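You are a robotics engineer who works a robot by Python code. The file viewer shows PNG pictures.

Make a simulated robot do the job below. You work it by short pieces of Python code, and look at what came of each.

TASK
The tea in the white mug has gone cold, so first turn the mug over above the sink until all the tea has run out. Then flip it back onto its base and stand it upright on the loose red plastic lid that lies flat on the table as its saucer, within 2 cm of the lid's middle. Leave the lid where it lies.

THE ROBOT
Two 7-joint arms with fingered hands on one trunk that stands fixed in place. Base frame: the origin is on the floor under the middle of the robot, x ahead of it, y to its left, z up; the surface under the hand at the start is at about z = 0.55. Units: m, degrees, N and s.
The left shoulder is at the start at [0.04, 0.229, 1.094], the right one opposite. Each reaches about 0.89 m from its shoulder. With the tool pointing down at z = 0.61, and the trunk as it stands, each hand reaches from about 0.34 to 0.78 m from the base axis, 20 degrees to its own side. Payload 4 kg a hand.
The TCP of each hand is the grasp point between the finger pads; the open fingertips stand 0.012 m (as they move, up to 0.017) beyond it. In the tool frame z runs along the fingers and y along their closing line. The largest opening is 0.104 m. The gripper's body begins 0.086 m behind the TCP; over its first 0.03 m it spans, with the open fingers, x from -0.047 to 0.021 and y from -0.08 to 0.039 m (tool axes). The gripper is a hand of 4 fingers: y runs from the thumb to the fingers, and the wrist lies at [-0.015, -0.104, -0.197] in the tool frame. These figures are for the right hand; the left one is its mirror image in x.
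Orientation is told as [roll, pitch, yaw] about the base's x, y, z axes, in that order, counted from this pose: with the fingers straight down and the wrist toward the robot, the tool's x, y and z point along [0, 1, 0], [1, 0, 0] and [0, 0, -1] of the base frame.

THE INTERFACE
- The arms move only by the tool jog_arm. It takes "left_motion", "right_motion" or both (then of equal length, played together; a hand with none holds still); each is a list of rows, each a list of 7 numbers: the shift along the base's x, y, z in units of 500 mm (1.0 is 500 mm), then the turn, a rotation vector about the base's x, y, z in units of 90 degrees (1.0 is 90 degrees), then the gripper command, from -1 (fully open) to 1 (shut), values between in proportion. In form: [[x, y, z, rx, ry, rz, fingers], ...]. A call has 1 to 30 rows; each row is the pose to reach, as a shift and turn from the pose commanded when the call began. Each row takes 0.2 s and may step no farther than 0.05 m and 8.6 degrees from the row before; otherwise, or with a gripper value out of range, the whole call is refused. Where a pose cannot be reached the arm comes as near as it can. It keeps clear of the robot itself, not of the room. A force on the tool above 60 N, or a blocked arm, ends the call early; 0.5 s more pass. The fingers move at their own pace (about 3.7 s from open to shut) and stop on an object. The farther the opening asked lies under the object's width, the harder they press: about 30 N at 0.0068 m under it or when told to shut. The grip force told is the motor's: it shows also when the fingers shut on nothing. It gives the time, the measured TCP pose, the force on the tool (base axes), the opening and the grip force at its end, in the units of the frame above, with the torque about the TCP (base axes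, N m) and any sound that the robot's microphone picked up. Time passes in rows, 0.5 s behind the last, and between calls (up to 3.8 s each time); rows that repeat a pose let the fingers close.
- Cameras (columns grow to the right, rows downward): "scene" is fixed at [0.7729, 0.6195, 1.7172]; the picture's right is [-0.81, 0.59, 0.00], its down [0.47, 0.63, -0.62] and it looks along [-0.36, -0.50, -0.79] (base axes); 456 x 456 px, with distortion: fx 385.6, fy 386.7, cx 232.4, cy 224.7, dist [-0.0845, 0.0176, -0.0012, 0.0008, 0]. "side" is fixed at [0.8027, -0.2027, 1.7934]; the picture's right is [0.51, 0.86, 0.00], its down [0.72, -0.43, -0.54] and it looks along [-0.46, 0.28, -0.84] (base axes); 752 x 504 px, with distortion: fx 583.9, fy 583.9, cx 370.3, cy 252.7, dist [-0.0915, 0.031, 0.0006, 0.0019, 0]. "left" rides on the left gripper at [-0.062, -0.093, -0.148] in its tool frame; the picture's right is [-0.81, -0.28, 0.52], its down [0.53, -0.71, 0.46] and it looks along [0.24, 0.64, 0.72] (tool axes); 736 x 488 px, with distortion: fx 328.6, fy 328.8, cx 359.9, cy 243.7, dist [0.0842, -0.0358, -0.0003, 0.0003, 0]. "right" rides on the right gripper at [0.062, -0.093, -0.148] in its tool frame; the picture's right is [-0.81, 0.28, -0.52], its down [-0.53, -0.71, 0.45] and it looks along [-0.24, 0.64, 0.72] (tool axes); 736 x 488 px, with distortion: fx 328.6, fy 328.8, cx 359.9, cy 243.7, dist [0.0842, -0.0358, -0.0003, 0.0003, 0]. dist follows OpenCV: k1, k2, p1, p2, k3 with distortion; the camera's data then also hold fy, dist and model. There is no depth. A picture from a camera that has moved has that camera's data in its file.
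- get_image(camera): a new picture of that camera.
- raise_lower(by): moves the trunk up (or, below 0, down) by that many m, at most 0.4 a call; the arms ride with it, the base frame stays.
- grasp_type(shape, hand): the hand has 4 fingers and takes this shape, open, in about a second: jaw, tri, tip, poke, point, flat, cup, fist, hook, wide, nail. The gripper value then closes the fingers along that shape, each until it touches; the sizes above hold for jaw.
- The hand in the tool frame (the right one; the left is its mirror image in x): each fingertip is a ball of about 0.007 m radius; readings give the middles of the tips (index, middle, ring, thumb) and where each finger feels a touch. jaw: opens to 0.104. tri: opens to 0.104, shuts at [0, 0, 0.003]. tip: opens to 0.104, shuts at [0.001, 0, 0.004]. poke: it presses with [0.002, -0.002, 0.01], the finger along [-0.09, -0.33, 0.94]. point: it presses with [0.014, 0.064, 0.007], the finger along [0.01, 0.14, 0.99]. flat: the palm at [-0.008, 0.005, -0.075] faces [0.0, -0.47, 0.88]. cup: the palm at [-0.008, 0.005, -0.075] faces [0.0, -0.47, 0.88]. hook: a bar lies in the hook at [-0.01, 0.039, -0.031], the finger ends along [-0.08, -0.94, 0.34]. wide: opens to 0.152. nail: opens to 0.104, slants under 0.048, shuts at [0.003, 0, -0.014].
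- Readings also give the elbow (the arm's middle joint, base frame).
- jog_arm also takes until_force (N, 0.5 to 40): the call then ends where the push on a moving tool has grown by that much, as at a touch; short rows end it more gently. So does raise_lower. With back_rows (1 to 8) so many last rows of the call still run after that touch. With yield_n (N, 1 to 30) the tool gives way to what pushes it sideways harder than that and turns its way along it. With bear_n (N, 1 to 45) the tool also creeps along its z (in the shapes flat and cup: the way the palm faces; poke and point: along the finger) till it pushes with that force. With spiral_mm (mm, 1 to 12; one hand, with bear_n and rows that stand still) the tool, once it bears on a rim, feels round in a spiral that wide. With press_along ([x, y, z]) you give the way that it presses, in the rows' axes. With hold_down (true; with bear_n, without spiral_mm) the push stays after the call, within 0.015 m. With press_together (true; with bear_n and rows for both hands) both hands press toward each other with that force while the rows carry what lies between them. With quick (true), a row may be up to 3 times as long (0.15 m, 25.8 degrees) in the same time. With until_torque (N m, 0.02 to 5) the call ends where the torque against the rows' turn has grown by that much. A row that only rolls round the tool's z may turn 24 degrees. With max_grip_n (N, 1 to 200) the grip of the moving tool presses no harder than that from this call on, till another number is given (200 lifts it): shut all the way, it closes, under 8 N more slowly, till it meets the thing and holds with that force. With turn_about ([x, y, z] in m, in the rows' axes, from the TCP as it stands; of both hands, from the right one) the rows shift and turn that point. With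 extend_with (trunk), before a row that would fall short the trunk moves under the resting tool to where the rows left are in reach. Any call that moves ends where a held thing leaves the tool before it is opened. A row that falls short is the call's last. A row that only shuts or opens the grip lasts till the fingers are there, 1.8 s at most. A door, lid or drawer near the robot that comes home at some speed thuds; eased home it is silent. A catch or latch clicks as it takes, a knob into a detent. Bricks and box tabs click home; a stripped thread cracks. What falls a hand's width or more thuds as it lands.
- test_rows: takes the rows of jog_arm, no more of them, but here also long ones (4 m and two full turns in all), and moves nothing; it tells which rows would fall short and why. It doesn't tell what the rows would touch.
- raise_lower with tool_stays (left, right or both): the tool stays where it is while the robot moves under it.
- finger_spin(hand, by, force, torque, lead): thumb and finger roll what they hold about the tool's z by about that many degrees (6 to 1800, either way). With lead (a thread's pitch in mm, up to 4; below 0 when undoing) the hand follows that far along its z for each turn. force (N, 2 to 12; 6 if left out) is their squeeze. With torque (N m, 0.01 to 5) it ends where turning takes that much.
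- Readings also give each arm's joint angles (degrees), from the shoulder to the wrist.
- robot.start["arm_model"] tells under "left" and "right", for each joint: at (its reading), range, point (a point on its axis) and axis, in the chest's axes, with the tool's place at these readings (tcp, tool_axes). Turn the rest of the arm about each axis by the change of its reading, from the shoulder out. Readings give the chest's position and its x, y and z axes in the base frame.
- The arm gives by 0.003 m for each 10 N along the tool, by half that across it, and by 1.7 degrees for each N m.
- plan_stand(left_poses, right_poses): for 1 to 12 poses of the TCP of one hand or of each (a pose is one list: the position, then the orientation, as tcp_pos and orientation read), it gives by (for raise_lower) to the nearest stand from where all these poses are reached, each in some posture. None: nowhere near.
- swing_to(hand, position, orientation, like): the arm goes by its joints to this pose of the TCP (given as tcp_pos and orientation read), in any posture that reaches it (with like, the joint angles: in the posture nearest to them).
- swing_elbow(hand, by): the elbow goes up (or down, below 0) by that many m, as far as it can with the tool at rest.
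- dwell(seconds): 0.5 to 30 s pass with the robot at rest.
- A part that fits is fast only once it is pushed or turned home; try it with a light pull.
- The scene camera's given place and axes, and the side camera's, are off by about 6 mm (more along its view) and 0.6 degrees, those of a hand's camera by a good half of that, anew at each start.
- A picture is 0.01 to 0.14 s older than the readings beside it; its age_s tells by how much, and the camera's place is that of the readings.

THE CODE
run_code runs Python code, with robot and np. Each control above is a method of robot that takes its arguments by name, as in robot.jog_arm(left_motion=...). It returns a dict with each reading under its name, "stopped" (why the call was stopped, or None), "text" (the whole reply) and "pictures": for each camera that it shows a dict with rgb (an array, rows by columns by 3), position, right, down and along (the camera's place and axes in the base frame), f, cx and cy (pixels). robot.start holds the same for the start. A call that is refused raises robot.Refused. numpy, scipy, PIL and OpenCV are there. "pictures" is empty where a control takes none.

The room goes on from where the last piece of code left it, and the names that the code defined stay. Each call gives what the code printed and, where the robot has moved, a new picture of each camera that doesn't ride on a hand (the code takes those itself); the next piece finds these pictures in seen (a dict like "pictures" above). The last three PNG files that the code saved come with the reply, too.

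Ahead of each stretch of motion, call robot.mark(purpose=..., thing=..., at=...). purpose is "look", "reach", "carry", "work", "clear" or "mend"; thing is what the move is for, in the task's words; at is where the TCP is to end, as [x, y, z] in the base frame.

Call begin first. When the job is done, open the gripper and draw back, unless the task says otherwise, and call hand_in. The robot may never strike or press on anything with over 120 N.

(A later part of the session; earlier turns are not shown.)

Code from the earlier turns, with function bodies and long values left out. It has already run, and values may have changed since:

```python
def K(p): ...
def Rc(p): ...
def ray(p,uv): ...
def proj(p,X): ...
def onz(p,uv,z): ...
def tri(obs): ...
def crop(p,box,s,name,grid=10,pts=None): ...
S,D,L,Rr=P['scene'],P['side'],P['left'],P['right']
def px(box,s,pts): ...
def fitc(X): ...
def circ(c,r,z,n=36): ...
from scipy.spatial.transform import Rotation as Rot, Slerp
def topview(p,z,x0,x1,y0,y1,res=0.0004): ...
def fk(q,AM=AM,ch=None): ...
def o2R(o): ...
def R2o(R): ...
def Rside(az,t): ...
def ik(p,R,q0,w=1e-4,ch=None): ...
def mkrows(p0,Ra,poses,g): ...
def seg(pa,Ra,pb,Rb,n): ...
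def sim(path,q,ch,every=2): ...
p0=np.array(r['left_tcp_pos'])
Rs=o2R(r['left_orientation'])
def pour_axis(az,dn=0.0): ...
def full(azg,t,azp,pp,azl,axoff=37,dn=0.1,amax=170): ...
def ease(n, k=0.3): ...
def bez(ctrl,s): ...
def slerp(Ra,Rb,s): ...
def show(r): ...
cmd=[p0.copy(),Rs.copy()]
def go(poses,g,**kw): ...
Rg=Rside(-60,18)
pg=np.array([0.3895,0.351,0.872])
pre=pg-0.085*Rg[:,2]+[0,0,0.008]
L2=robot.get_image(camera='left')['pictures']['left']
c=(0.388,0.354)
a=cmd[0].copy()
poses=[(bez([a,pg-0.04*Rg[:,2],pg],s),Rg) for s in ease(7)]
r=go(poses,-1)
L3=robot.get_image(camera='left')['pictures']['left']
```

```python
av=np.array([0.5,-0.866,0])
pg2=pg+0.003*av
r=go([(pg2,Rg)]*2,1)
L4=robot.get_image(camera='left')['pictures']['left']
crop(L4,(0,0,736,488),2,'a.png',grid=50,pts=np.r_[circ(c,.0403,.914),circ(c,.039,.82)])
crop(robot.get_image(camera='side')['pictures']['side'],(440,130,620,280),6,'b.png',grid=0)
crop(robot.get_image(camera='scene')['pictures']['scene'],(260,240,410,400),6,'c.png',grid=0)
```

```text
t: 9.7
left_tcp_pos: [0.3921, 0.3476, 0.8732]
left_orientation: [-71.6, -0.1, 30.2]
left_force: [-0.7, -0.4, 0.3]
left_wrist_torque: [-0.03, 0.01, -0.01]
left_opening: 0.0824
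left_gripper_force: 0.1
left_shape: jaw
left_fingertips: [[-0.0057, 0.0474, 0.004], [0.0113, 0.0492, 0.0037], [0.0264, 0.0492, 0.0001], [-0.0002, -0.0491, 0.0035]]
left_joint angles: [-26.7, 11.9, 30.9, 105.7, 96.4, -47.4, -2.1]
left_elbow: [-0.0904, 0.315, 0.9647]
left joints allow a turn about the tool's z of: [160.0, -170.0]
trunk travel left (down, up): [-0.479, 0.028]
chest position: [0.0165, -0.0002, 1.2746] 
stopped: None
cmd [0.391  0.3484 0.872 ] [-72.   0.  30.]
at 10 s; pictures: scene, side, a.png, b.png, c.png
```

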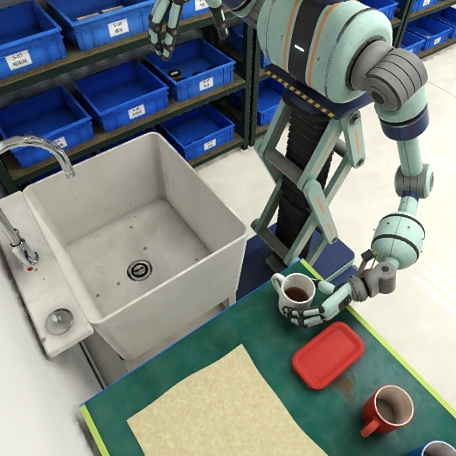

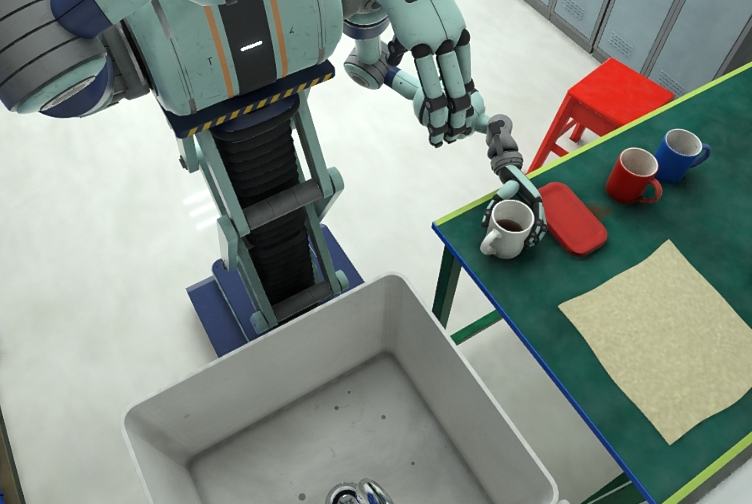

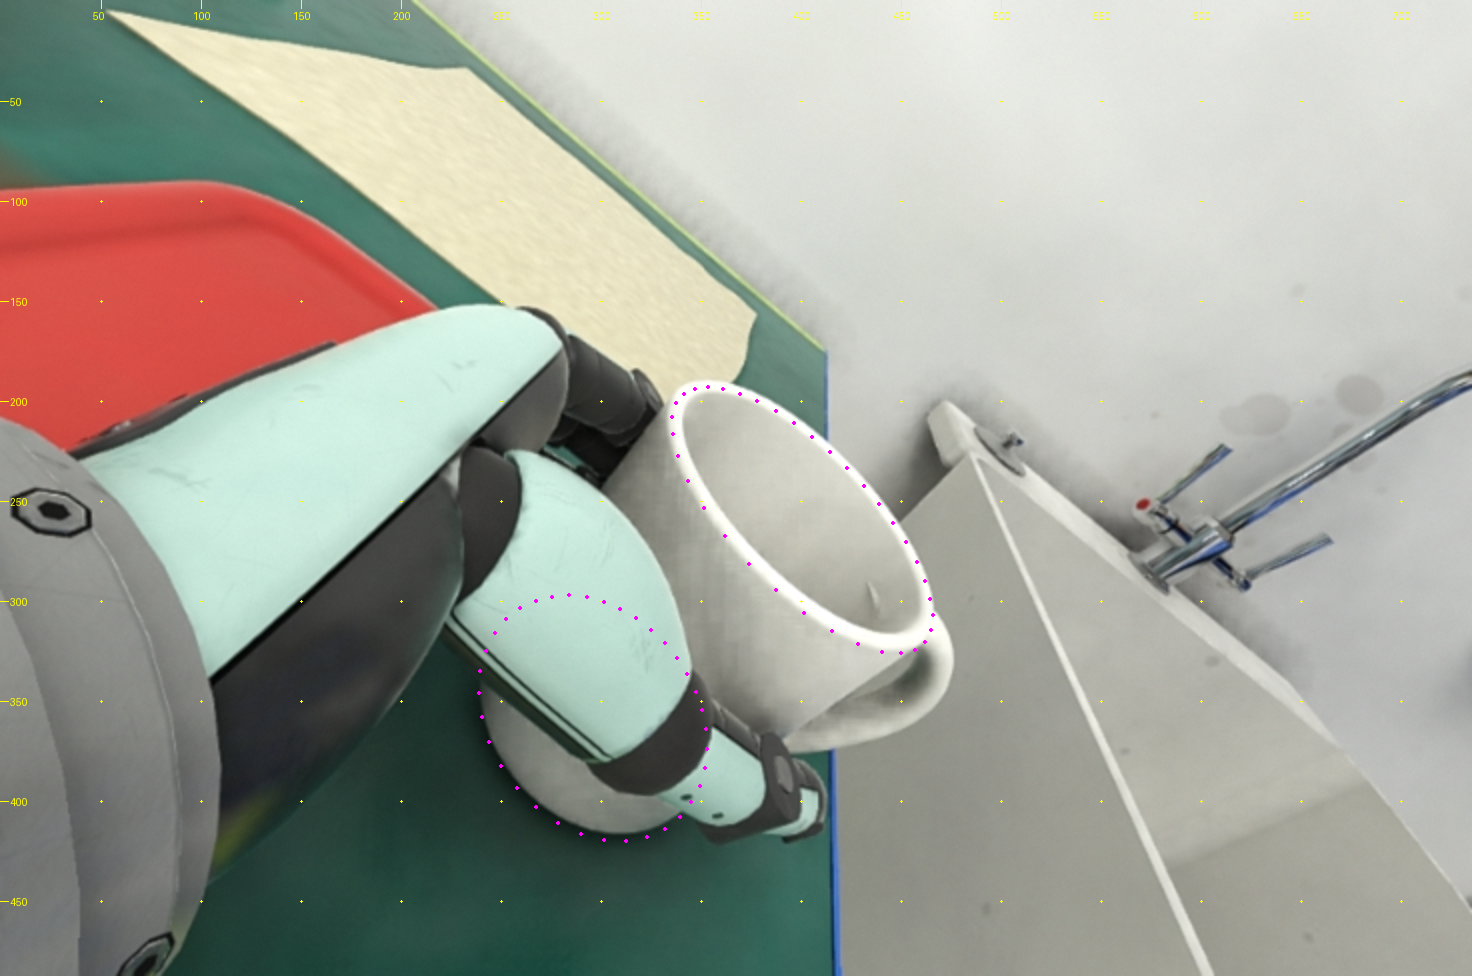

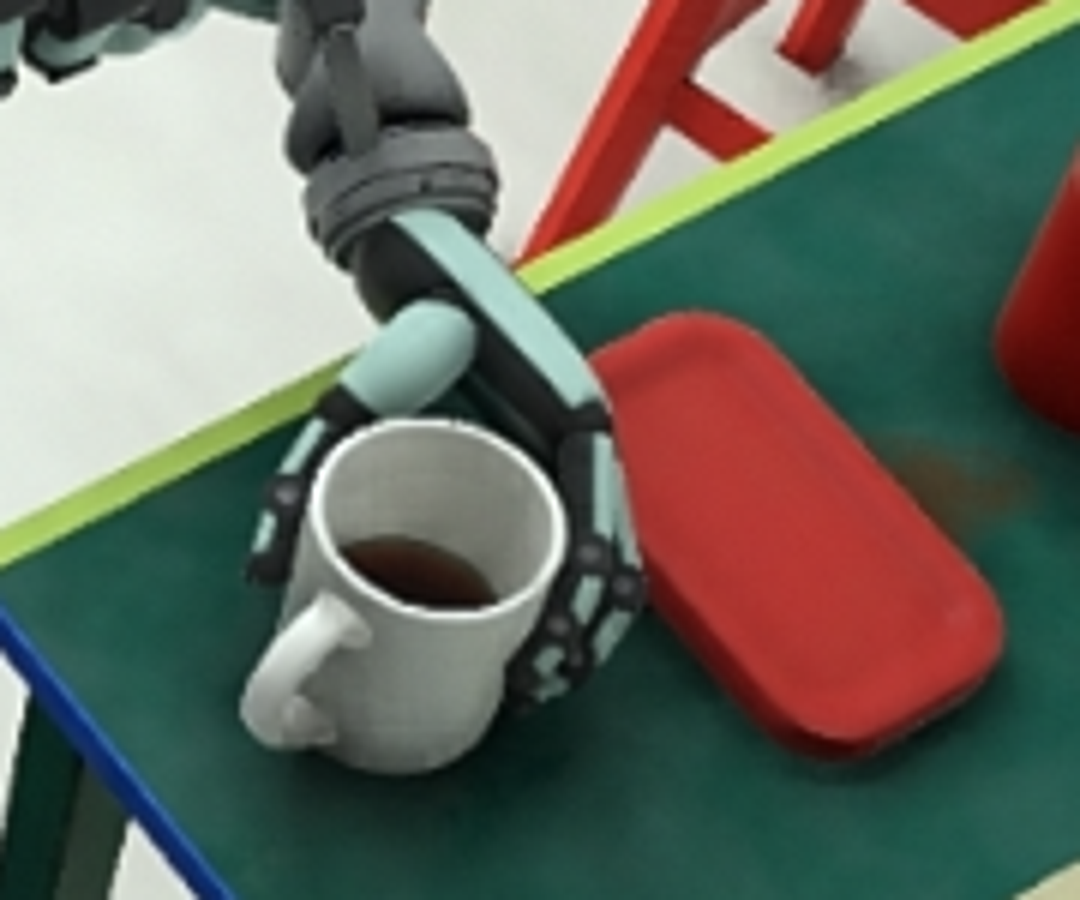

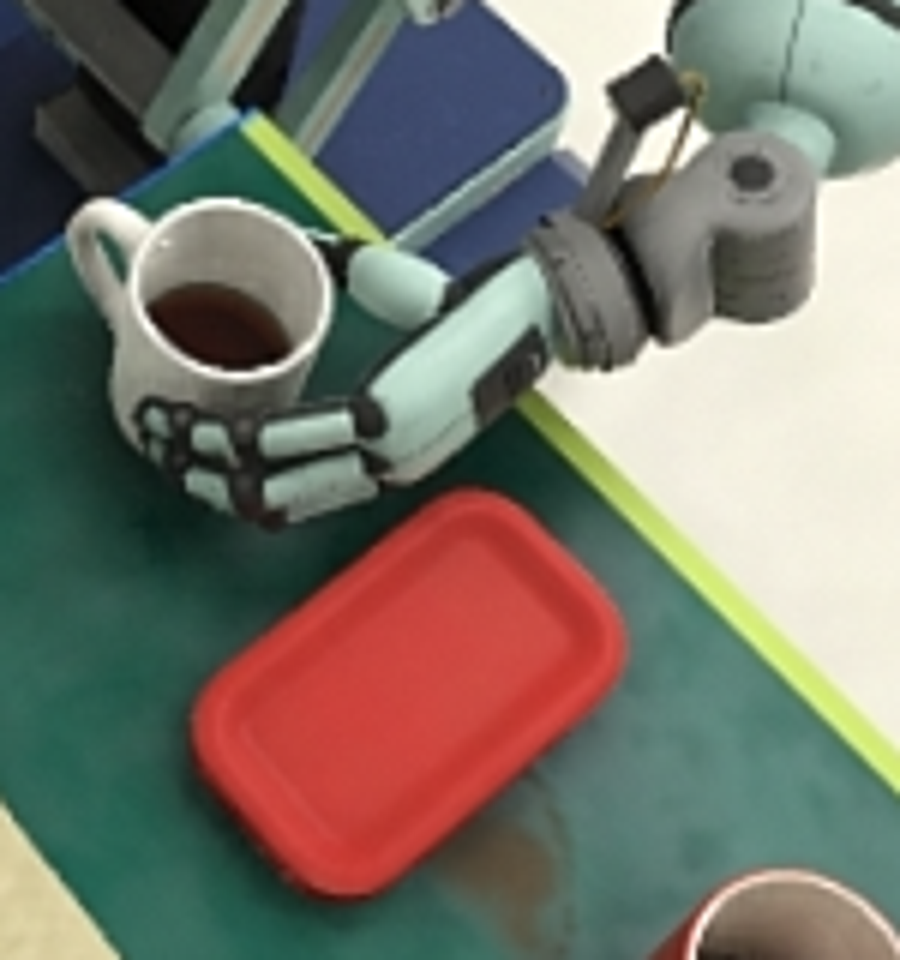

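```python
r=robot.get_image(camera='left');print(r['text']);L4=r['pictures']['left']
crop(L4,(0,0,736,488),2,'a.png',grid=50,pts=np.r_[circ(c,.0403,.914),circ(c,.039,.82)])
```

```text
taken
at 10 s; pictures: a.png
```

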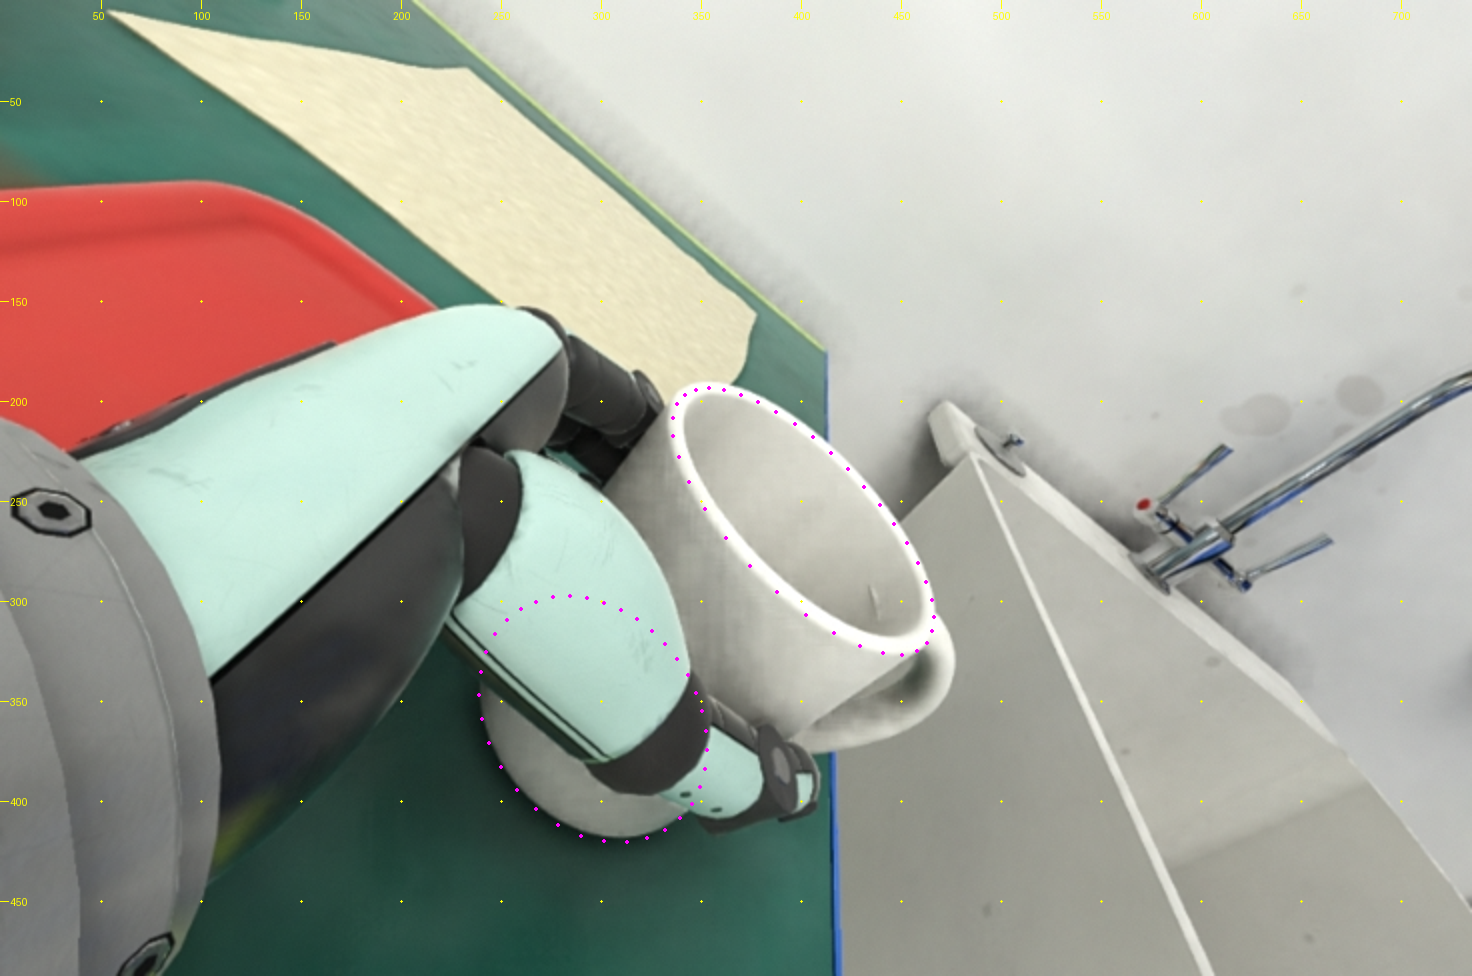

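```python
r=robot.dwell(seconds=0.5);show(r)
rg=r
if r['left_gripper_force']>10:
    robot.mark(purpose='carry',thing='white mug',at=[0.53,-0.03,1.0])
    a=cmd[0].copy(); b=a+[0.008,-0.008,0.06]
    r=go([(bez([a,a+[0,0,0.035],b],s),Rg) for s in ease(6,0.45)],1)
    L5=robot.get_image(camera='left')['pictures']['left']
    # mug model in the tool frame
    Rt=o2R(rg['left_orientation']);pt=np.array(rg['left_tcp_pos'])
    mug_t=(np.r_[circ(c,.0403,.914),circ(c,.039,.82)]-pt)@Rt
    def mugw(r): return mug_t@o2R(r['left_orientation']).T+r['left_tcp_pos']
    crop(L5,(0,0,736,488),2,'a.png',grid=50,pts=mugw(r))
```

```text
t: 10.6
left_tcp_pos: [0.3922, 0.3472, 0.8731]
left_orientation: [-71.6, -0.2, 30.2]
left_force: [0.0, -1.2, 0.7]
left_mean force: [0.75, 0.18, 0.01]
left_wrist_torque: [0.05, -0.11, -0.03]
left_opening: 0.0685
left_gripper_force: 30.4
left_shape: jaw
left_fingertips: [[-0.0065, 0.0398, 0.0048], [0.0105, 0.0415, 0.0035], [0.0283, 0.0419, 0.0], [-0.0001, -0.0418, 0.003]]
left_touch: [[-0.0059, 0.0382, -0.0033], [0.0112, 0.0372, 0.0025], [0.0268, 0.0379, 0.0], [0.0001, -0.0369, 0.0011]]
left_joint angles: [-26.7, 11.9, 30.9, 105.7, 96.4, -47.5, -2.2]
left_elbow: [-0.0904, 0.315, 0.9647]
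trunk travel left (down, up): [-0.479, 0.028]
chest position: [0.0166, -0.0003, 1.2746] 
stopped: None
t: 12.2
left_tcp_pos: [0.3999, 0.3408, 0.9315]
left_orientation: [-71.8, -0.1, 30.2]
left_force: [0.7, 0.2, -5.1]
left_wrist_torque: [-0.03, 0.0, 0.03]
left_opening: 0.0621
left_gripper_force: 30.2
left_shape: jaw
left_fingertips: [[-0.0059, 0.0406, 0.004], [0.0105, 0.0415, 0.0035], [0.0283, 0.0419, 0.0], [0.0011, -0.0421, 0.0037]]
left_touch: [[-0.0047, 0.0384, -0.0015], [0.0121, 0.0386, 0.0015], [0.0266, 0.0378, 0.0009], [0.0009, -0.0374, 0.0]]
left_joint angles: [-28.6, 15.2, 31.2, 116.2, 90.2, -45.3, 12.1]
left_elbow: [-0.0922, 0.335, 0.9749]
left joints allow a turn about the tool's z of: [180.0, -190.0]
trunk travel left (down, up): [-0.479, 0.028]
chest position: [0.0169, 0.0002, 1.2746] 
stopped: None
cmd [0.399  0.3404 0.932 ] [-72.   0.  30.]
at 12 s; pictures: scene, side, a.png
```

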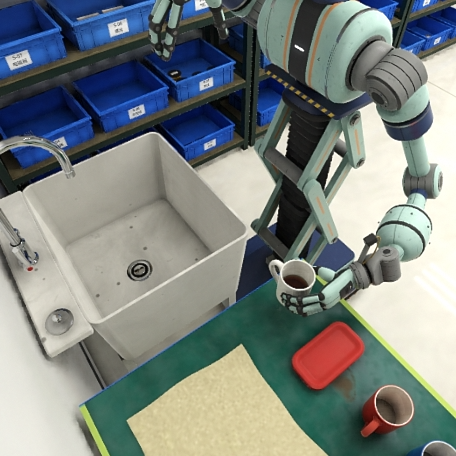

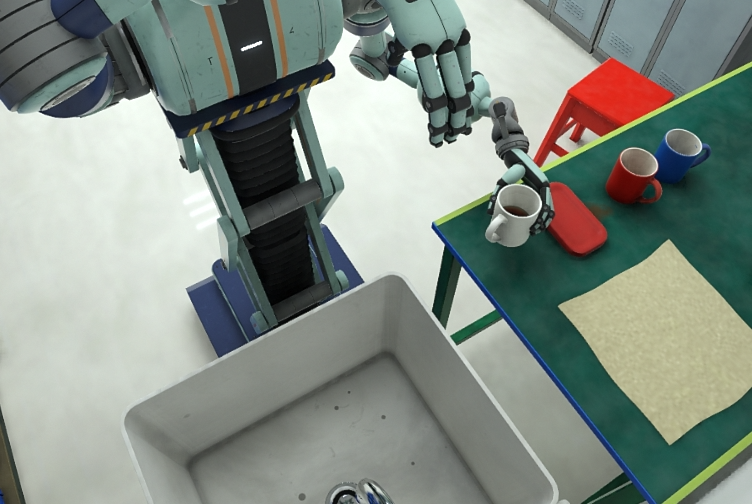

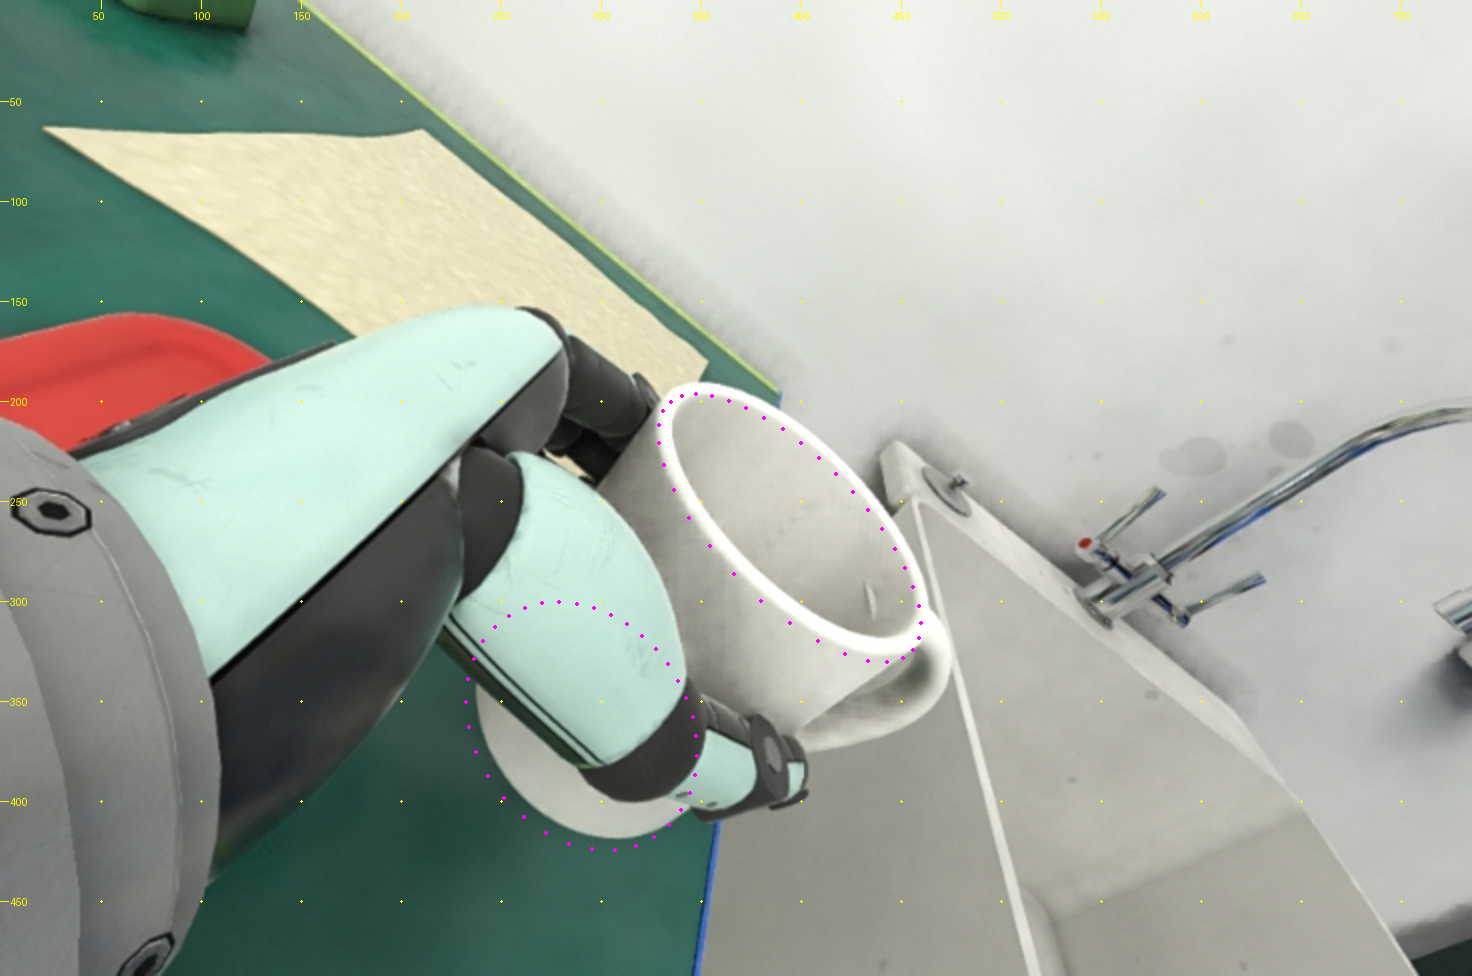

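```python
rl=r
qc=np.array(r['left_joint angles']);chc=np.array(r['chest position'])
def carry_path(azp,pp,n=18):
    a=cmd[0].copy();pp=np.array(pp)
    return [(bez([a,a+[0.03,-0.05,0.06],pp+[-0.02,0.14,0],pp],s),Rside(-60+(azp+60)*s,18)) for s in ease(n,0.4)]
up_t=Rg.T@np.array([0,0,1.])
for azp,pp,dn in [(-70,[0.54,-0.04,0.99],0.08),(-85,[0.55,-0.05,0.99],0.08),(-95,[0.55,-0.06,0.99],0.08)]:
    cp=carry_path(azp,pp);ax=pour_axis(azp+37,dn);Rp=cp[-1][1]
    tp=[(np.array(pp),Rot.from_rotvec(ax*np.radians(a)).as_matrix()@Rp) for a in range(15,181,15)]
    print(azp,pp);sim(cp+tp,qc,chc,3)
    Re=tp[-1][1];print('tilt',np.degrees(np.arccos((Re@up_t)[2])),'cam',pp+Re@[-.062,-.093,-.148],'wrist',pp+Re@[.015,-.104,-.197])
    print(robot.test_rows(left_motion=mkrows(cmd[0],cmd[1],cp+tp,1))['text'].split('\n')[0])
```

```text
-70 [0.54, -0.04, 0.99]
0 [-29.  16.  31. 116.  90. -46.  13.] 0.0 el [-0.093  0.337  0.976] f [-0.     0.384  0.96 ] wr [0.201 0.454 0.985]
3 [-28.  16.  29. 120.  85. -45.  19.] 0.0 el [-0.086  0.34   0.974] f [0.01  0.381 0.964] wr [0.214 0.438 1.   ]
6 [-22.  14.  21. 125.  69. -46.  31.] 0.0001 el [-0.055  0.322  0.956] f [0.047 0.35  0.96 ] wr [0.249 0.382 1.024]
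9 [-11.   3.   7. 126.  47. -50.  40.] 0.0 el [0.006 0.25  0.932] f [0.11  0.26  0.947] wr [0.303 0.276 1.038]
12 [ -4.  -9.  -4. 119.  30. -50.  41.] 0.0 el [0.047 0.17  0.934] f [0.151 0.167 0.95 ] wr [0.345 0.171 1.042]
15 [ -2. -15.  -9. 114.  24. -48.  41.] 0.0 el [0.061 0.133 0.943] f [0.165 0.121 0.957] wr [0.362 0.115 1.042]
18 [ -1. -13. -13. 114.  17. -44.  35.] 0.0 el [0.065 0.142 0.941] f [0.167 0.121 0.957] wr [0.36  0.097 1.049]
21 [  1.  -5. -25. 115.  -3. -36.  16.] 0.0 el [0.073 0.185 0.933] f [0.168 0.142 0.954] wr [0.342 0.07  1.055]
24 [  3.   2. -35. 114. -24. -28.  -1.] 0.0 el [0.085 0.224 0.932] f [0.17  0.164 0.946] wr [0.326 0.047 1.036]
27 [  7.  10. -44. 110. -43. -22. -19.] 0.0 el [0.106 0.267 0.937] f [0.182 0.194 0.939] wr [0.321 0.044 1.003]
29 [ 12.  16. -50. 107. -53. -20. -31.] 0.0 el [0.13  0.3   0.948] f [0.2   0.222 0.94 ] wr [0.325 0.053 0.983]
tilt 170.85215748019823 cam [0.3999 0.0523 0.911 ] wrist [0.3373 0.0529 0.9783]
left hand would fall short: row 30 (row 30: the arm would meet the robot's body; short by 0.0 m and 32.0 degrees; another posture of the arm reaches the last pose; with extend_with the robot looks for a place from which the rows are in reach)
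-85 [0.55, -0.05, 0.99]
0 [-29.  16.  31. 116.  90. -46.  13.] 0.0 el [-0.093  0.337  0.976] f [-0.     0.384  0.96 ] wr [0.201 0.454 0.985]
3 [-27.  17.  29. 119.  87. -46.  18.] 0.0 el [-0.083  0.345  0.974] f [0.013 0.387 0.965] wr [0.217 0.443 1.   ]
6 [-20.  18.  20. 122.  75. -47.  28.] 0.0 el [-0.044  0.344  0.961] f [0.058 0.369 0.963] wr [0.263 0.394 1.024]
9 [ -7.  11.   5. 121.  58. -51.  37.] 0.0 el [0.032 0.298 0.936] f [0.137 0.301 0.95 ] wr [0.332 0.295 1.038]
12 [  4.   2.  -7. 112.  46. -52.  39.] 0.0 el [0.094 0.236 0.933] f [0.198 0.222 0.949] wr [0.389 0.195 1.042]
15 [  8.  -3. -12. 106.  43. -51.  38.] 0.0 el [0.12  0.205 0.939] f [0.222 0.182 0.953] wr [0.413 0.142 1.042]
18 [  9.  -1. -17. 106.  38. -47.  30.] 0.0 el [0.127 0.215 0.94 ] f [0.227 0.185 0.956] wr [0.411 0.126 1.049]
21 [ 11.   7. -28. 110.  23. -35.   9.] 0.0 el [0.135 0.259 0.943] f [0.225 0.209 0.961] wr [0.387 0.104 1.055]
24 [ 13.  14. -39. 111.   4. -22. -11.] 0.0 el [0.143 0.295 0.951] f [0.224 0.229 0.96 ] wr [0.366 0.087 1.036]
27 [ 16.  19. -48. 107. -16. -11. -30.] 0.0 el [0.154 0.322 0.961] f [0.229 0.248 0.956] wr [0.36  0.085 1.003]
29 [ 18.  22. -51. 104. -30.  -4. -43.] 0.0 el [0.164 0.336 0.969] f [0.238 0.262 0.956] wr [0.366 0.093 0.983]
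tilt 170.85215748019823 cam [0.4385 0.0754 0.911 ] wrist [0.3783 0.0922 0.9783]
left hand would fall short: row 30 (row 30: the arm would meet the robot's body; short by 0.0 m and 24.0 degrees; another posture of the arm reaches the last pose; with extend_with the robot looks for a place from which the rows are in reach)
-95 [0.55, -0.06, 0.99]
0 [-29.  16.  31. 116.  90. -46.  13.] 0.0 el [-0.093  0.338  0.976] f [0.    0.385 0.96 ] wr [0.201 0.454 0.985]
3 [-27.  18.  29. 118.  88. -47.  17.] 0.0 el [-0.081  0.349  0.975] f [0.015 0.39  0.965] wr [0.219 0.446 1.   ]
6 [-19.  20.  20. 121.  79. -49.  26.] 0.0 el [-0.037  0.356  0.963] f [0.065 0.379 0.965] wr [0.27  0.4   1.024]
9 [ -4.  15.   3. 118.  65. -52.  34.] 0.0 el [0.048 0.32  0.941] f [0.153 0.32  0.954] wr [0.349 0.304 1.038]
12 [  8.   7. -10. 107.  57. -54.  34.] 0.0 el [0.122 0.264 0.94 ] f [0.225 0.246 0.954] wr [0.416 0.203 1.042]
15 [ 14.   2. -15. 100.  56. -53.  32.] 0.0 el [0.155 0.233 0.948] f [0.256 0.207 0.959] wr [0.446 0.15  1.042]
18 [ 15.   4. -19. 100.  53. -49.  22.] 0.0 el [0.161 0.24  0.95 ] f [0.26  0.207 0.963] wr [0.444 0.136 1.049]
21 [ 17.  12. -30. 106.  44. -34.  -4.] 0.0 el [0.164 0.283 0.956] f [0.255 0.231 0.97 ] wr [0.416 0.118 1.055]
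24 [ 20.  20. -43. 107.  30. -17. -28.] 0.0 el [0.176 0.327 0.971] f [0.256 0.259 0.975] wr [0.392 0.105 1.036]
27 [ 24.  25. -54. 104.  12.  -3. -48.] 0.0 el [0.192 0.354 0.989] f [0.265 0.279 0.977] wr [0.386 0.104 1.003]
29 [ 27.  27. -59. 100.  -2.   5. -62.] 0.0 el [0.203 0.363 1.   ] f [0.275 0.289 0.978] wr [0.393 0.11  0.983]
tilt 170.85215748019834 cam [0.462  0.0829 0.911 ] wrist [0.4056 0.1099 0.9783]
left hand would fall short: row 30 (row 30: joint 5 at its end (1 is at the shoulder); short by 0.001 m and 160.0 degrees; another posture of the arm reaches the last pose; with extend_with the robot looks for a place from which the rows are in reach)
at 12 s; pictures: scene, side
```

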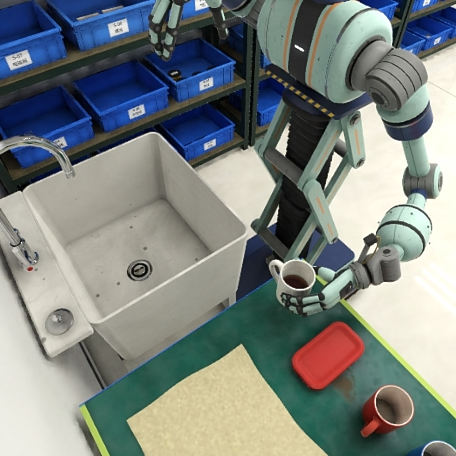

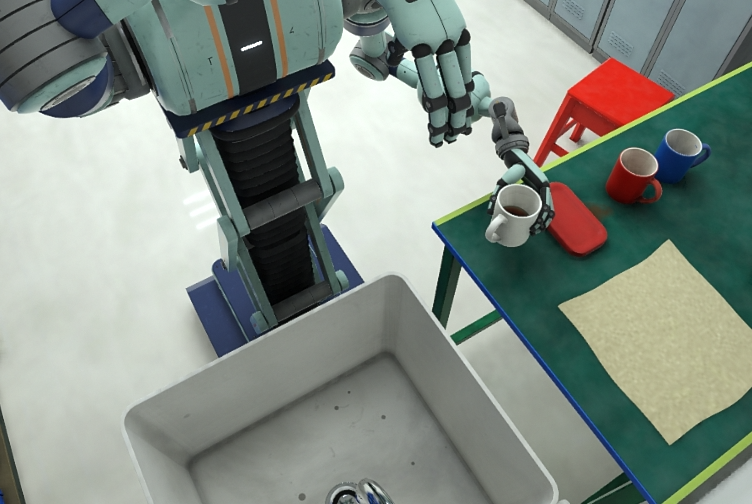

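```python
azp=-70;pp=np.array([0.54,-0.04,0.985]);ax=pour_axis(azp+37,0.1)
cp=carry_path(azp,pp,18);Rp=cp[-1][1]
def pour_pose(a): 
    s=np.clip((a-30)/130,0,1);s=s*s*(3-2*s)
    return (pp+[0,0,0.035*s],Rot.from_rotvec(ax*np.radians(a)).as_matrix()@Rp)
tp=[pour_pose(a) for a in np.linspace(14,170,12)]
for p,R in tp[5:]: print('tilt %.0f'%np.degrees(np.arccos((R@up_t)[2])),'cam',p+R@[-.062,-.093,-.148],'wrist',p+R@[.015,-.104,-.197])
t=robot.test_rows(left_motion=mkrows(cmd[0],cmd[1],cp+tp,1))['text'];print(t)
if t.startswith('every row'):
    robot.mark(purpose='carry',thing='white mug',at=pp.tolist())
    r=go(cp,1)
    L6=robot.get_image(camera='left')['pictures']['left']
    crop(L6,(0,0,736,488),2,'a.png',grid=50,pts=mugw(r))
```

```text
tilt 84 cam [ 0.3565 -0.0266  1.0214] wrist [0.3478 0.0587 1.0547]
tilt 98 cam [ 0.3552 -0.0245  1.0053] wrist [0.343  0.0525 1.054 ]
tilt 112 cam [ 0.3569 -0.018   0.9899] wrist [0.3391 0.0479 1.0514]
tilt 126 cam [ 0.3615 -0.0075  0.976 ] wrist [0.3362 0.0452 1.047 ]
tilt 140 cam [0.3687 0.0064 0.9642] wrist [0.3346 0.0446 1.0406]
tilt 153 cam [0.3781 0.0229 0.9549] wrist [0.3344 0.0461 1.0324]
tilt 165 cam [0.389  0.0409 0.9488] wrist [0.3355 0.0495 1.0231]
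every row is in reach
left fingertips at the last pose, as now bent (base frame): [[0.547, -0.08, 1.016], [0.546, -0.082, 1.032], [0.542, -0.082, 1.049], [0.54, 0.002, 1.02]]
t: 16.8
left_tcp_pos: [0.5403, -0.0394, 0.9844]
left_orientation: [-72.1, 0.2, 20.1]
left_force: [0.5, -0.6, -3.6]
left_wrist_torque: [-0.01, 0.01, 0.01]
left_opening: 0.0619
left_gripper_force: 29.5
left_shape: jaw
left_fingertips: [[-0.0059, 0.0406, 0.004], [0.0105, 0.0415, 0.0035], [0.0283, 0.0419, 0.0], [0.0005, -0.0425, 0.0021]]
left_touch: [[-0.0051, 0.0376, -0.0013], [0.0121, 0.0379, 0.0019], [0.0275, 0.0368, 0.0], [0.0005, -0.0377, -0.0003]]
left_joint angles: [8.7, 11.3, -32.2, 112.3, 5.9, -37.3, 87.6]
left_elbow: [0.1178, 0.2802, 0.9404]
left joints allow a turn about the tool's z of: [320.0, -140.0]
trunk travel left (down, up): [-0.479, 0.028]
chest position: [0.0172, -0.0003, 1.2738] 
stopped: None
cmd [ 0.54  -0.04   0.985] [-72.   0.  20.]
at 17 s; pictures: scene, side, a.png
```

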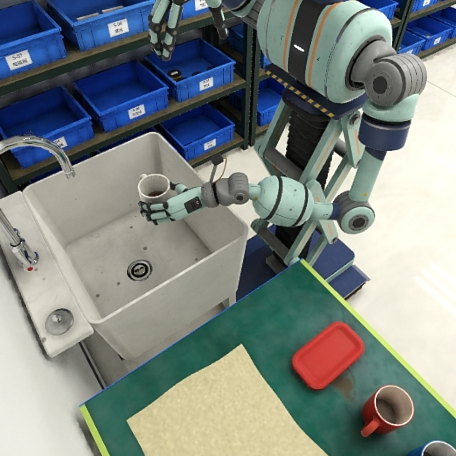

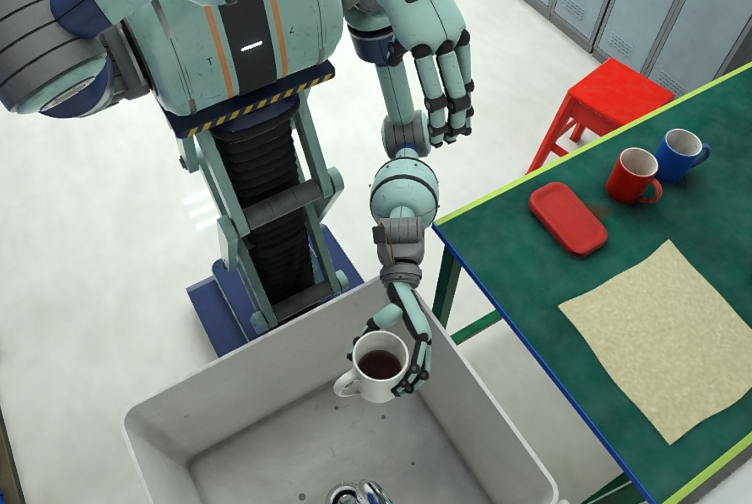

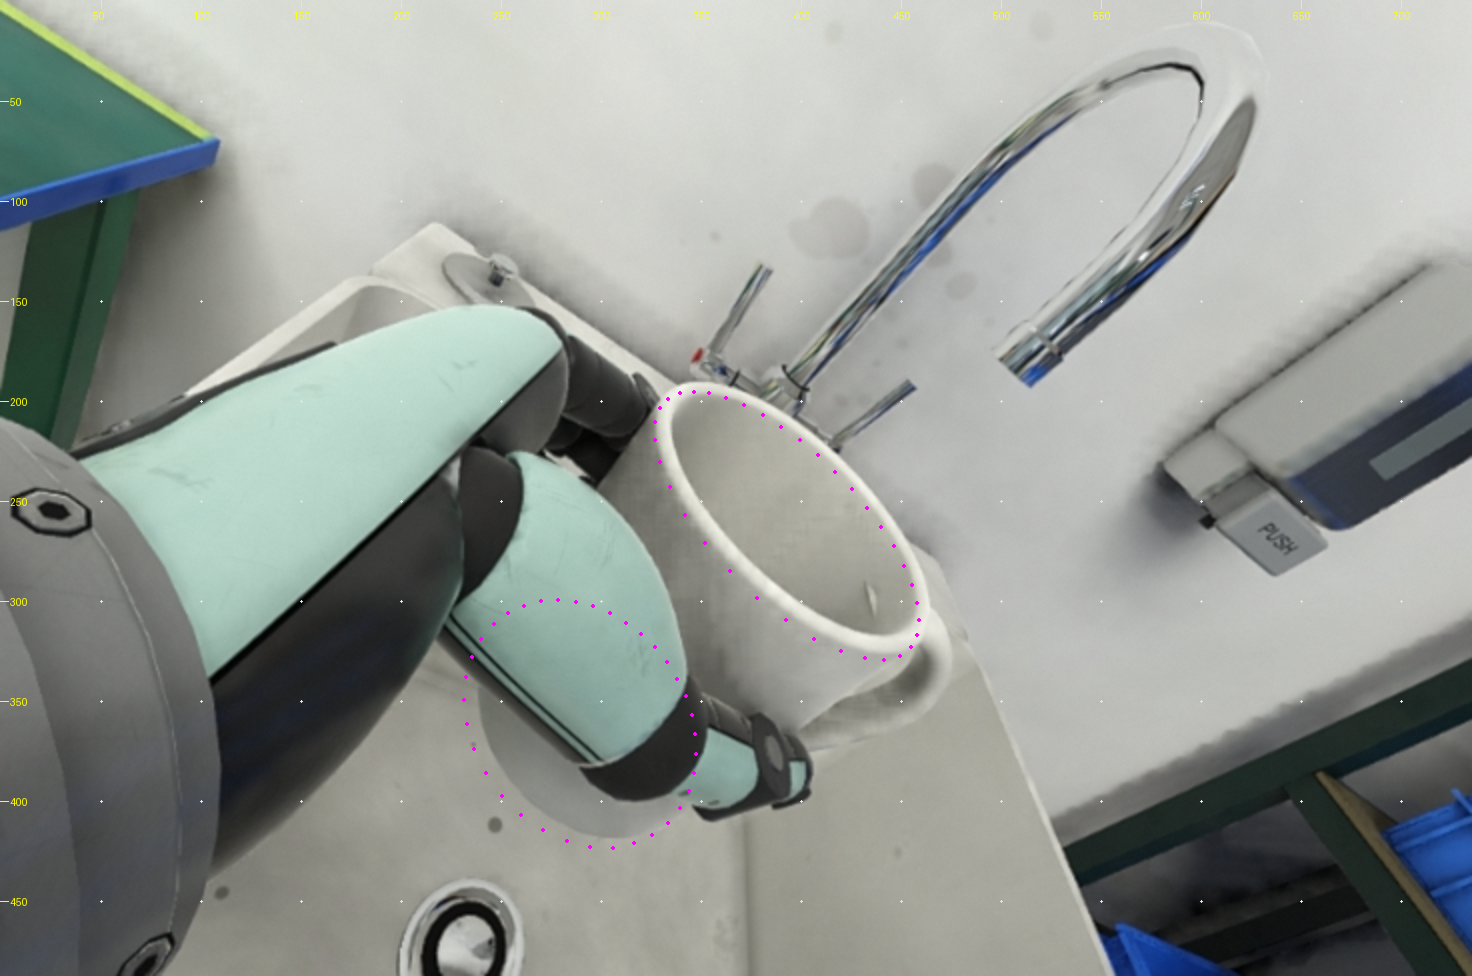

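```python
angs=[3,9,17,25,33,40,46,51,55,59,62.5,66,69.5,73,76.5,80,84,88,93,99,106,114,122,130,138,146,154,161,167,170]
tp=[pour_pose(a) for a in angs]
t=robot.test_rows(left_motion=mkrows(cmd[0],cmd[1],tp,1))['text'];print(t)
if t.startswith('every row'):
    robot.mark(purpose='work',thing='white mug: pour the tea into the sink',at=tp[-1][0].tolist())
    r=go(tp,1)
    L7=robot.get_image(camera='left')['pictures']['left']
    crop(L7,(0,0,736,488),1,'a.png',grid=0,pts=mugw(r))
    r=robot.dwell(seconds=2.0);show(r)
    L8=robot.get_image(camera='left')['pictures']['left']
    crop(L8,(0,0,736,488),2,'b.png',grid=0,pts=mugw(r))
```

```text
every row is in reach
left fingertips at the last pose, as now bent (base frame): [[0.547, -0.08, 1.016], [0.546, -0.082, 1.032], [0.542, -0.082, 1.049], [0.54, 0.002, 1.019]]
t: 23.1
left_tcp_pos: [0.5397, -0.0403, 1.0199]
left_orientation: [92.6, -1.2, -86.2]
left_force: [-1.1, 1.0, -3.6]
left_wrist_torque: [-0.03, 0.01, 0.0]
left_opening: 0.0621
left_gripper_force: 29.8
left_shape: jaw
left_fingertips: [[-0.0053, 0.0401, 0.0037], [0.0101, 0.0418, 0.004], [0.027, 0.042, -0.0005], [0.0005, -0.0425, 0.0021]]
left_touch: [[-0.0062, 0.0366, -0.0025], [0.0111, 0.0363, 0.0025], [0.0272, 0.0368, 0.0011], [0.0004, -0.0378, -0.0013]]
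left_joint angles: [40.8, 27.3, -80.9, 113.4, -47.6, -48.0, -1.7]
left_elbow: [0.2537, 0.3589, 1.0342]
left joints allow a turn about the tool's z of: [160.0, -170.0]
trunk travel left (down, up): [-0.479, 0.028]
chest position: [0.0172, -0.0003, 1.274] 
stopped: None
cmd [ 0.54 -0.04  1.02] [ 92.8717  -1.1304 -85.8499]
t: 25.1
left_tcp_pos: [0.5399, -0.0405, 1.0197]
left_orientation: [93.1, -1.2, -86.3]
left_force: [-0.6, -0.8, -2.3]
left_mean force: [0.03, 0.01, -2.94]
left_wrist_torque: [-0.03, 0.0, -0.02]
left_opening: 0.0614
left_gripper_force: 30.0
left_shape: jaw
left_fingertips: [[-0.0053, 0.0401, 0.0037], [0.0109, 0.0415, 0.0036], [0.027, 0.042, -0.0005], [-0.0005, -0.0418, 0.0035]]
left_touch: [[-0.0065, 0.0368, -0.0024], [0.011, 0.0382, 0.0019], [0.027, 0.0374, 0.001], [-0.0002, -0.0383, -0.0007]]
left_joint angles: [40.6, 27.2, -80.9, 113.1, -48.6, -47.8, -1.3]
left_elbow: [0.2527, 0.3607, 1.0338]
trunk travel left (down, up): [-0.479, 0.028]
chest position: [0.0172, -0.0003, 1.274] 
stopped: None
at 25 s; pictures: scene, side, a.png, b.png
```

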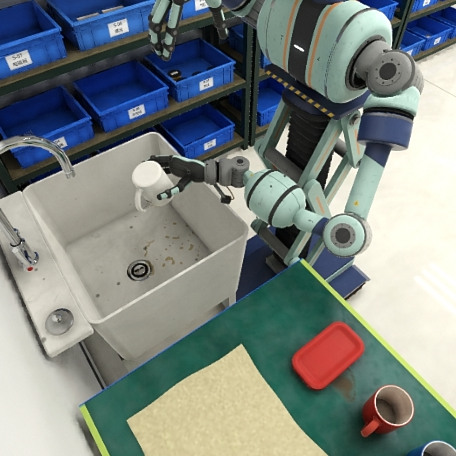

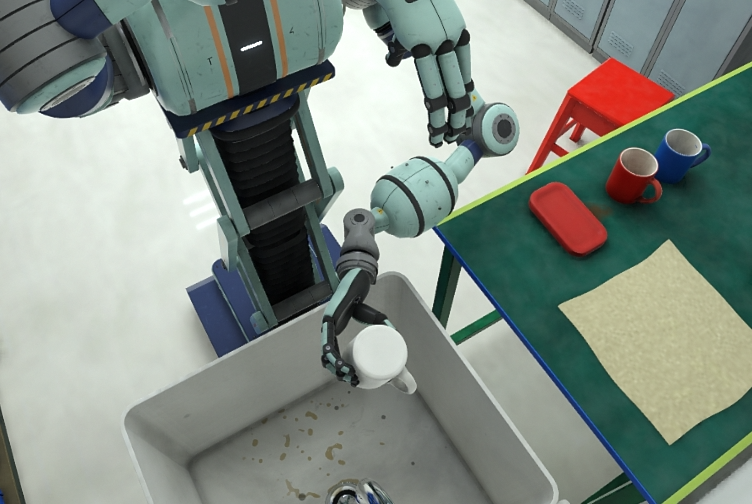

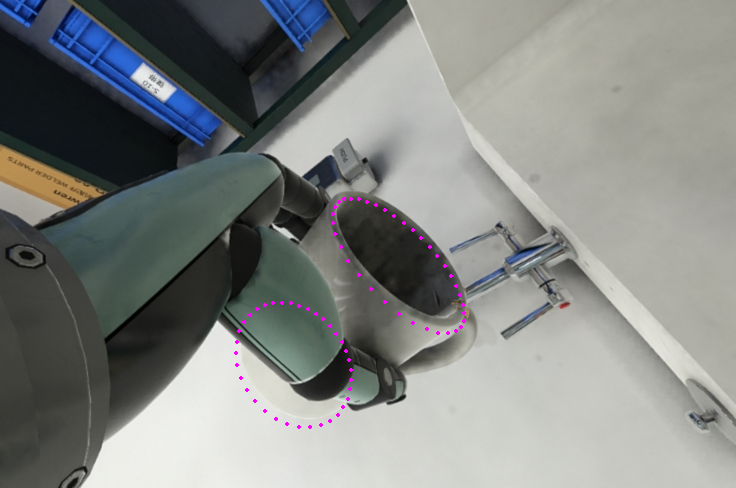

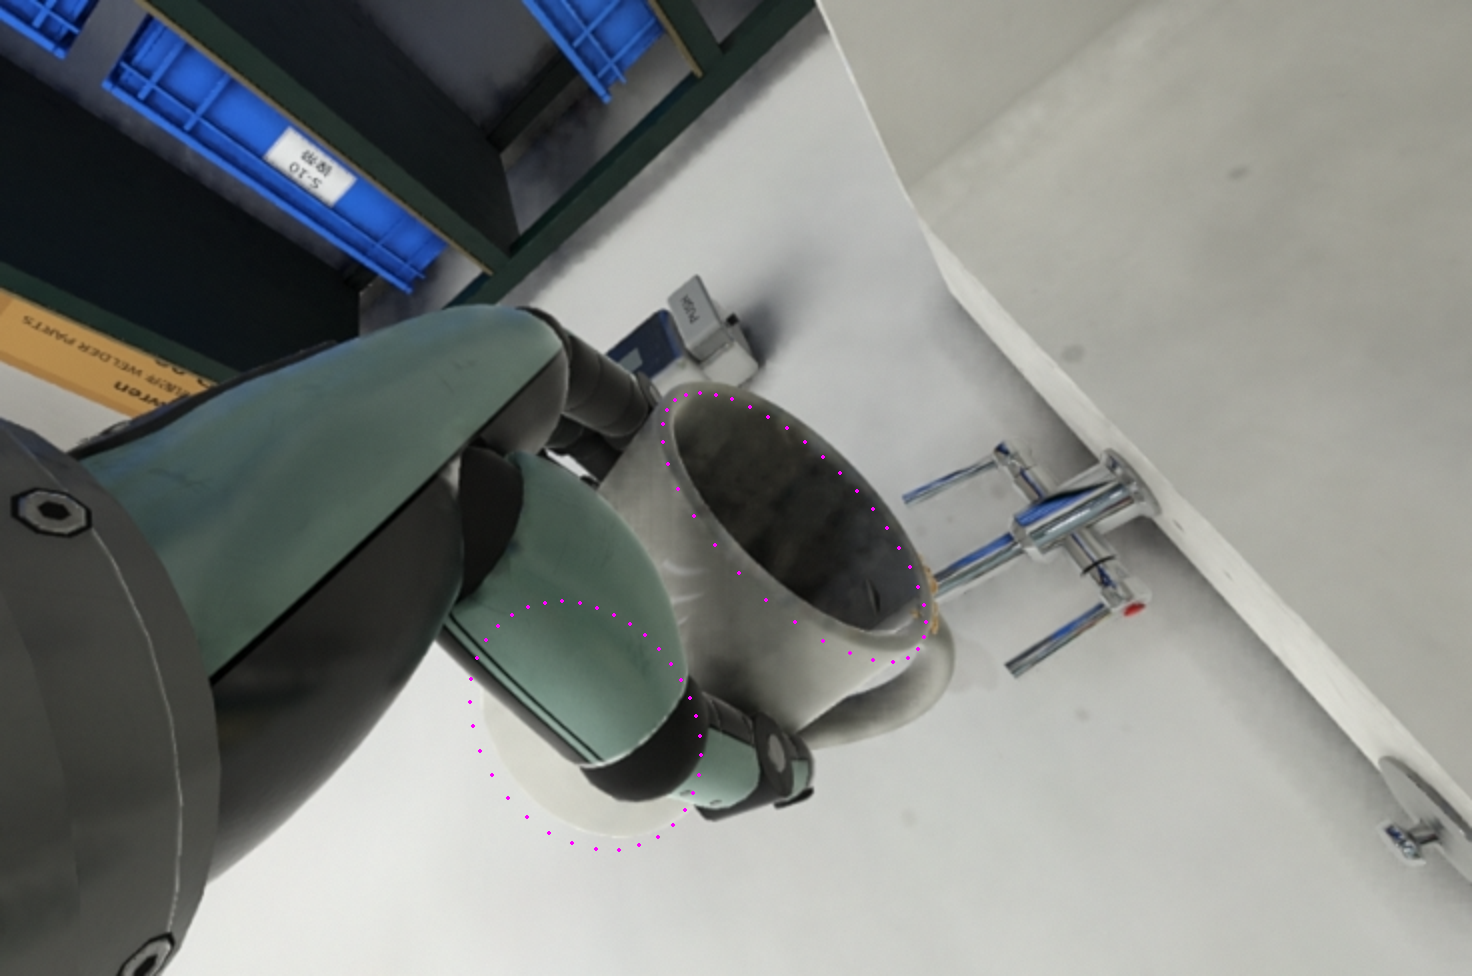

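```python
pa=cmd[0].copy();pb=np.array([0.535,-0.01,1.0])
ss=ease(24,0.13)
bp=[(pa+(pb-pa)*s**3,Rot.from_rotvec(ax*np.radians(170*(1-s))).as_matrix()@Rp) for s in ss]
print(np.diff(np.r_[0,ss]).max()*170)
t=robot.test_rows(left_motion=mkrows(cmd[0],cmd[1],bp,1))['text'];print(t)
if t.startswith('every row'):
    robot.mark(purpose='work',thing='white mug: flip it back upright',at=pb.tolist())
    r=go(bp,1)
    L9=robot.get_image(camera='left')['pictures']['left']
    D9=robot.get_image(camera='side')['pictures']['side']
    S9=robot.get_image(camera='scene')['pictures']['scene']
    crop(L9,(200,150,520,450),3,'a.png',grid=0,pts=mugw(r))
    crop(D9,(320,280,470,420),7,'b.png',grid=0,pts=mugw(r))
    crop(S9,(115,150,215,245),9,'c.png',grid=0,pts=mugw(r))
```

```text
8.141712461240912
every row is in reach
left fingertips at the last pose, as now bent (base frame): [[0.575, -0.002, 1.004], [0.575, 0.004, 0.988], [0.572, 0.012, 0.974], [0.497, -0.028, 1.0]]
t: 30.4
left_tcp_pos: [0.5341, -0.0104, 0.9998]
left_orientation: [-71.9, -0.1, 20.3]
left_force: [0.3, 0.9, -3.5]
left_wrist_torque: [-0.02, -0.03, 0.04]
left_opening: 0.0614
left_gripper_force: 30.1
left_shape: jaw
left_fingertips: [[-0.0053, 0.0401, 0.0037], [0.0109, 0.0415, 0.0036], [0.027, 0.042, -0.0005], [0.0004, -0.0421, 0.0028]]
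left_touch: [[-0.0058, 0.0381, -0.0019], [0.0111, 0.0379, 0.0024], [0.0271, 0.0389, 0.0015], [0.0006, -0.0381, -0.0013]]
left_joint angles: [7.3, 14.7, -29.1, 117.0, 10.4, -39.2, 85.5]
left_elbow: [0.1111, 0.3019, 0.9446]
left joints allow a turn about the tool's z of: [320.0, -130.0]
trunk travel left (down, up): [-0.479, 0.028]
chest position: [0.0171, -0.0002, 1.2741] 
stopped: None
cmd [ 0.535 -0.01   1.   ] [-72.   0.  20.]
at 30 s; pictures: scene, side, a.png, b.png, c.png
```

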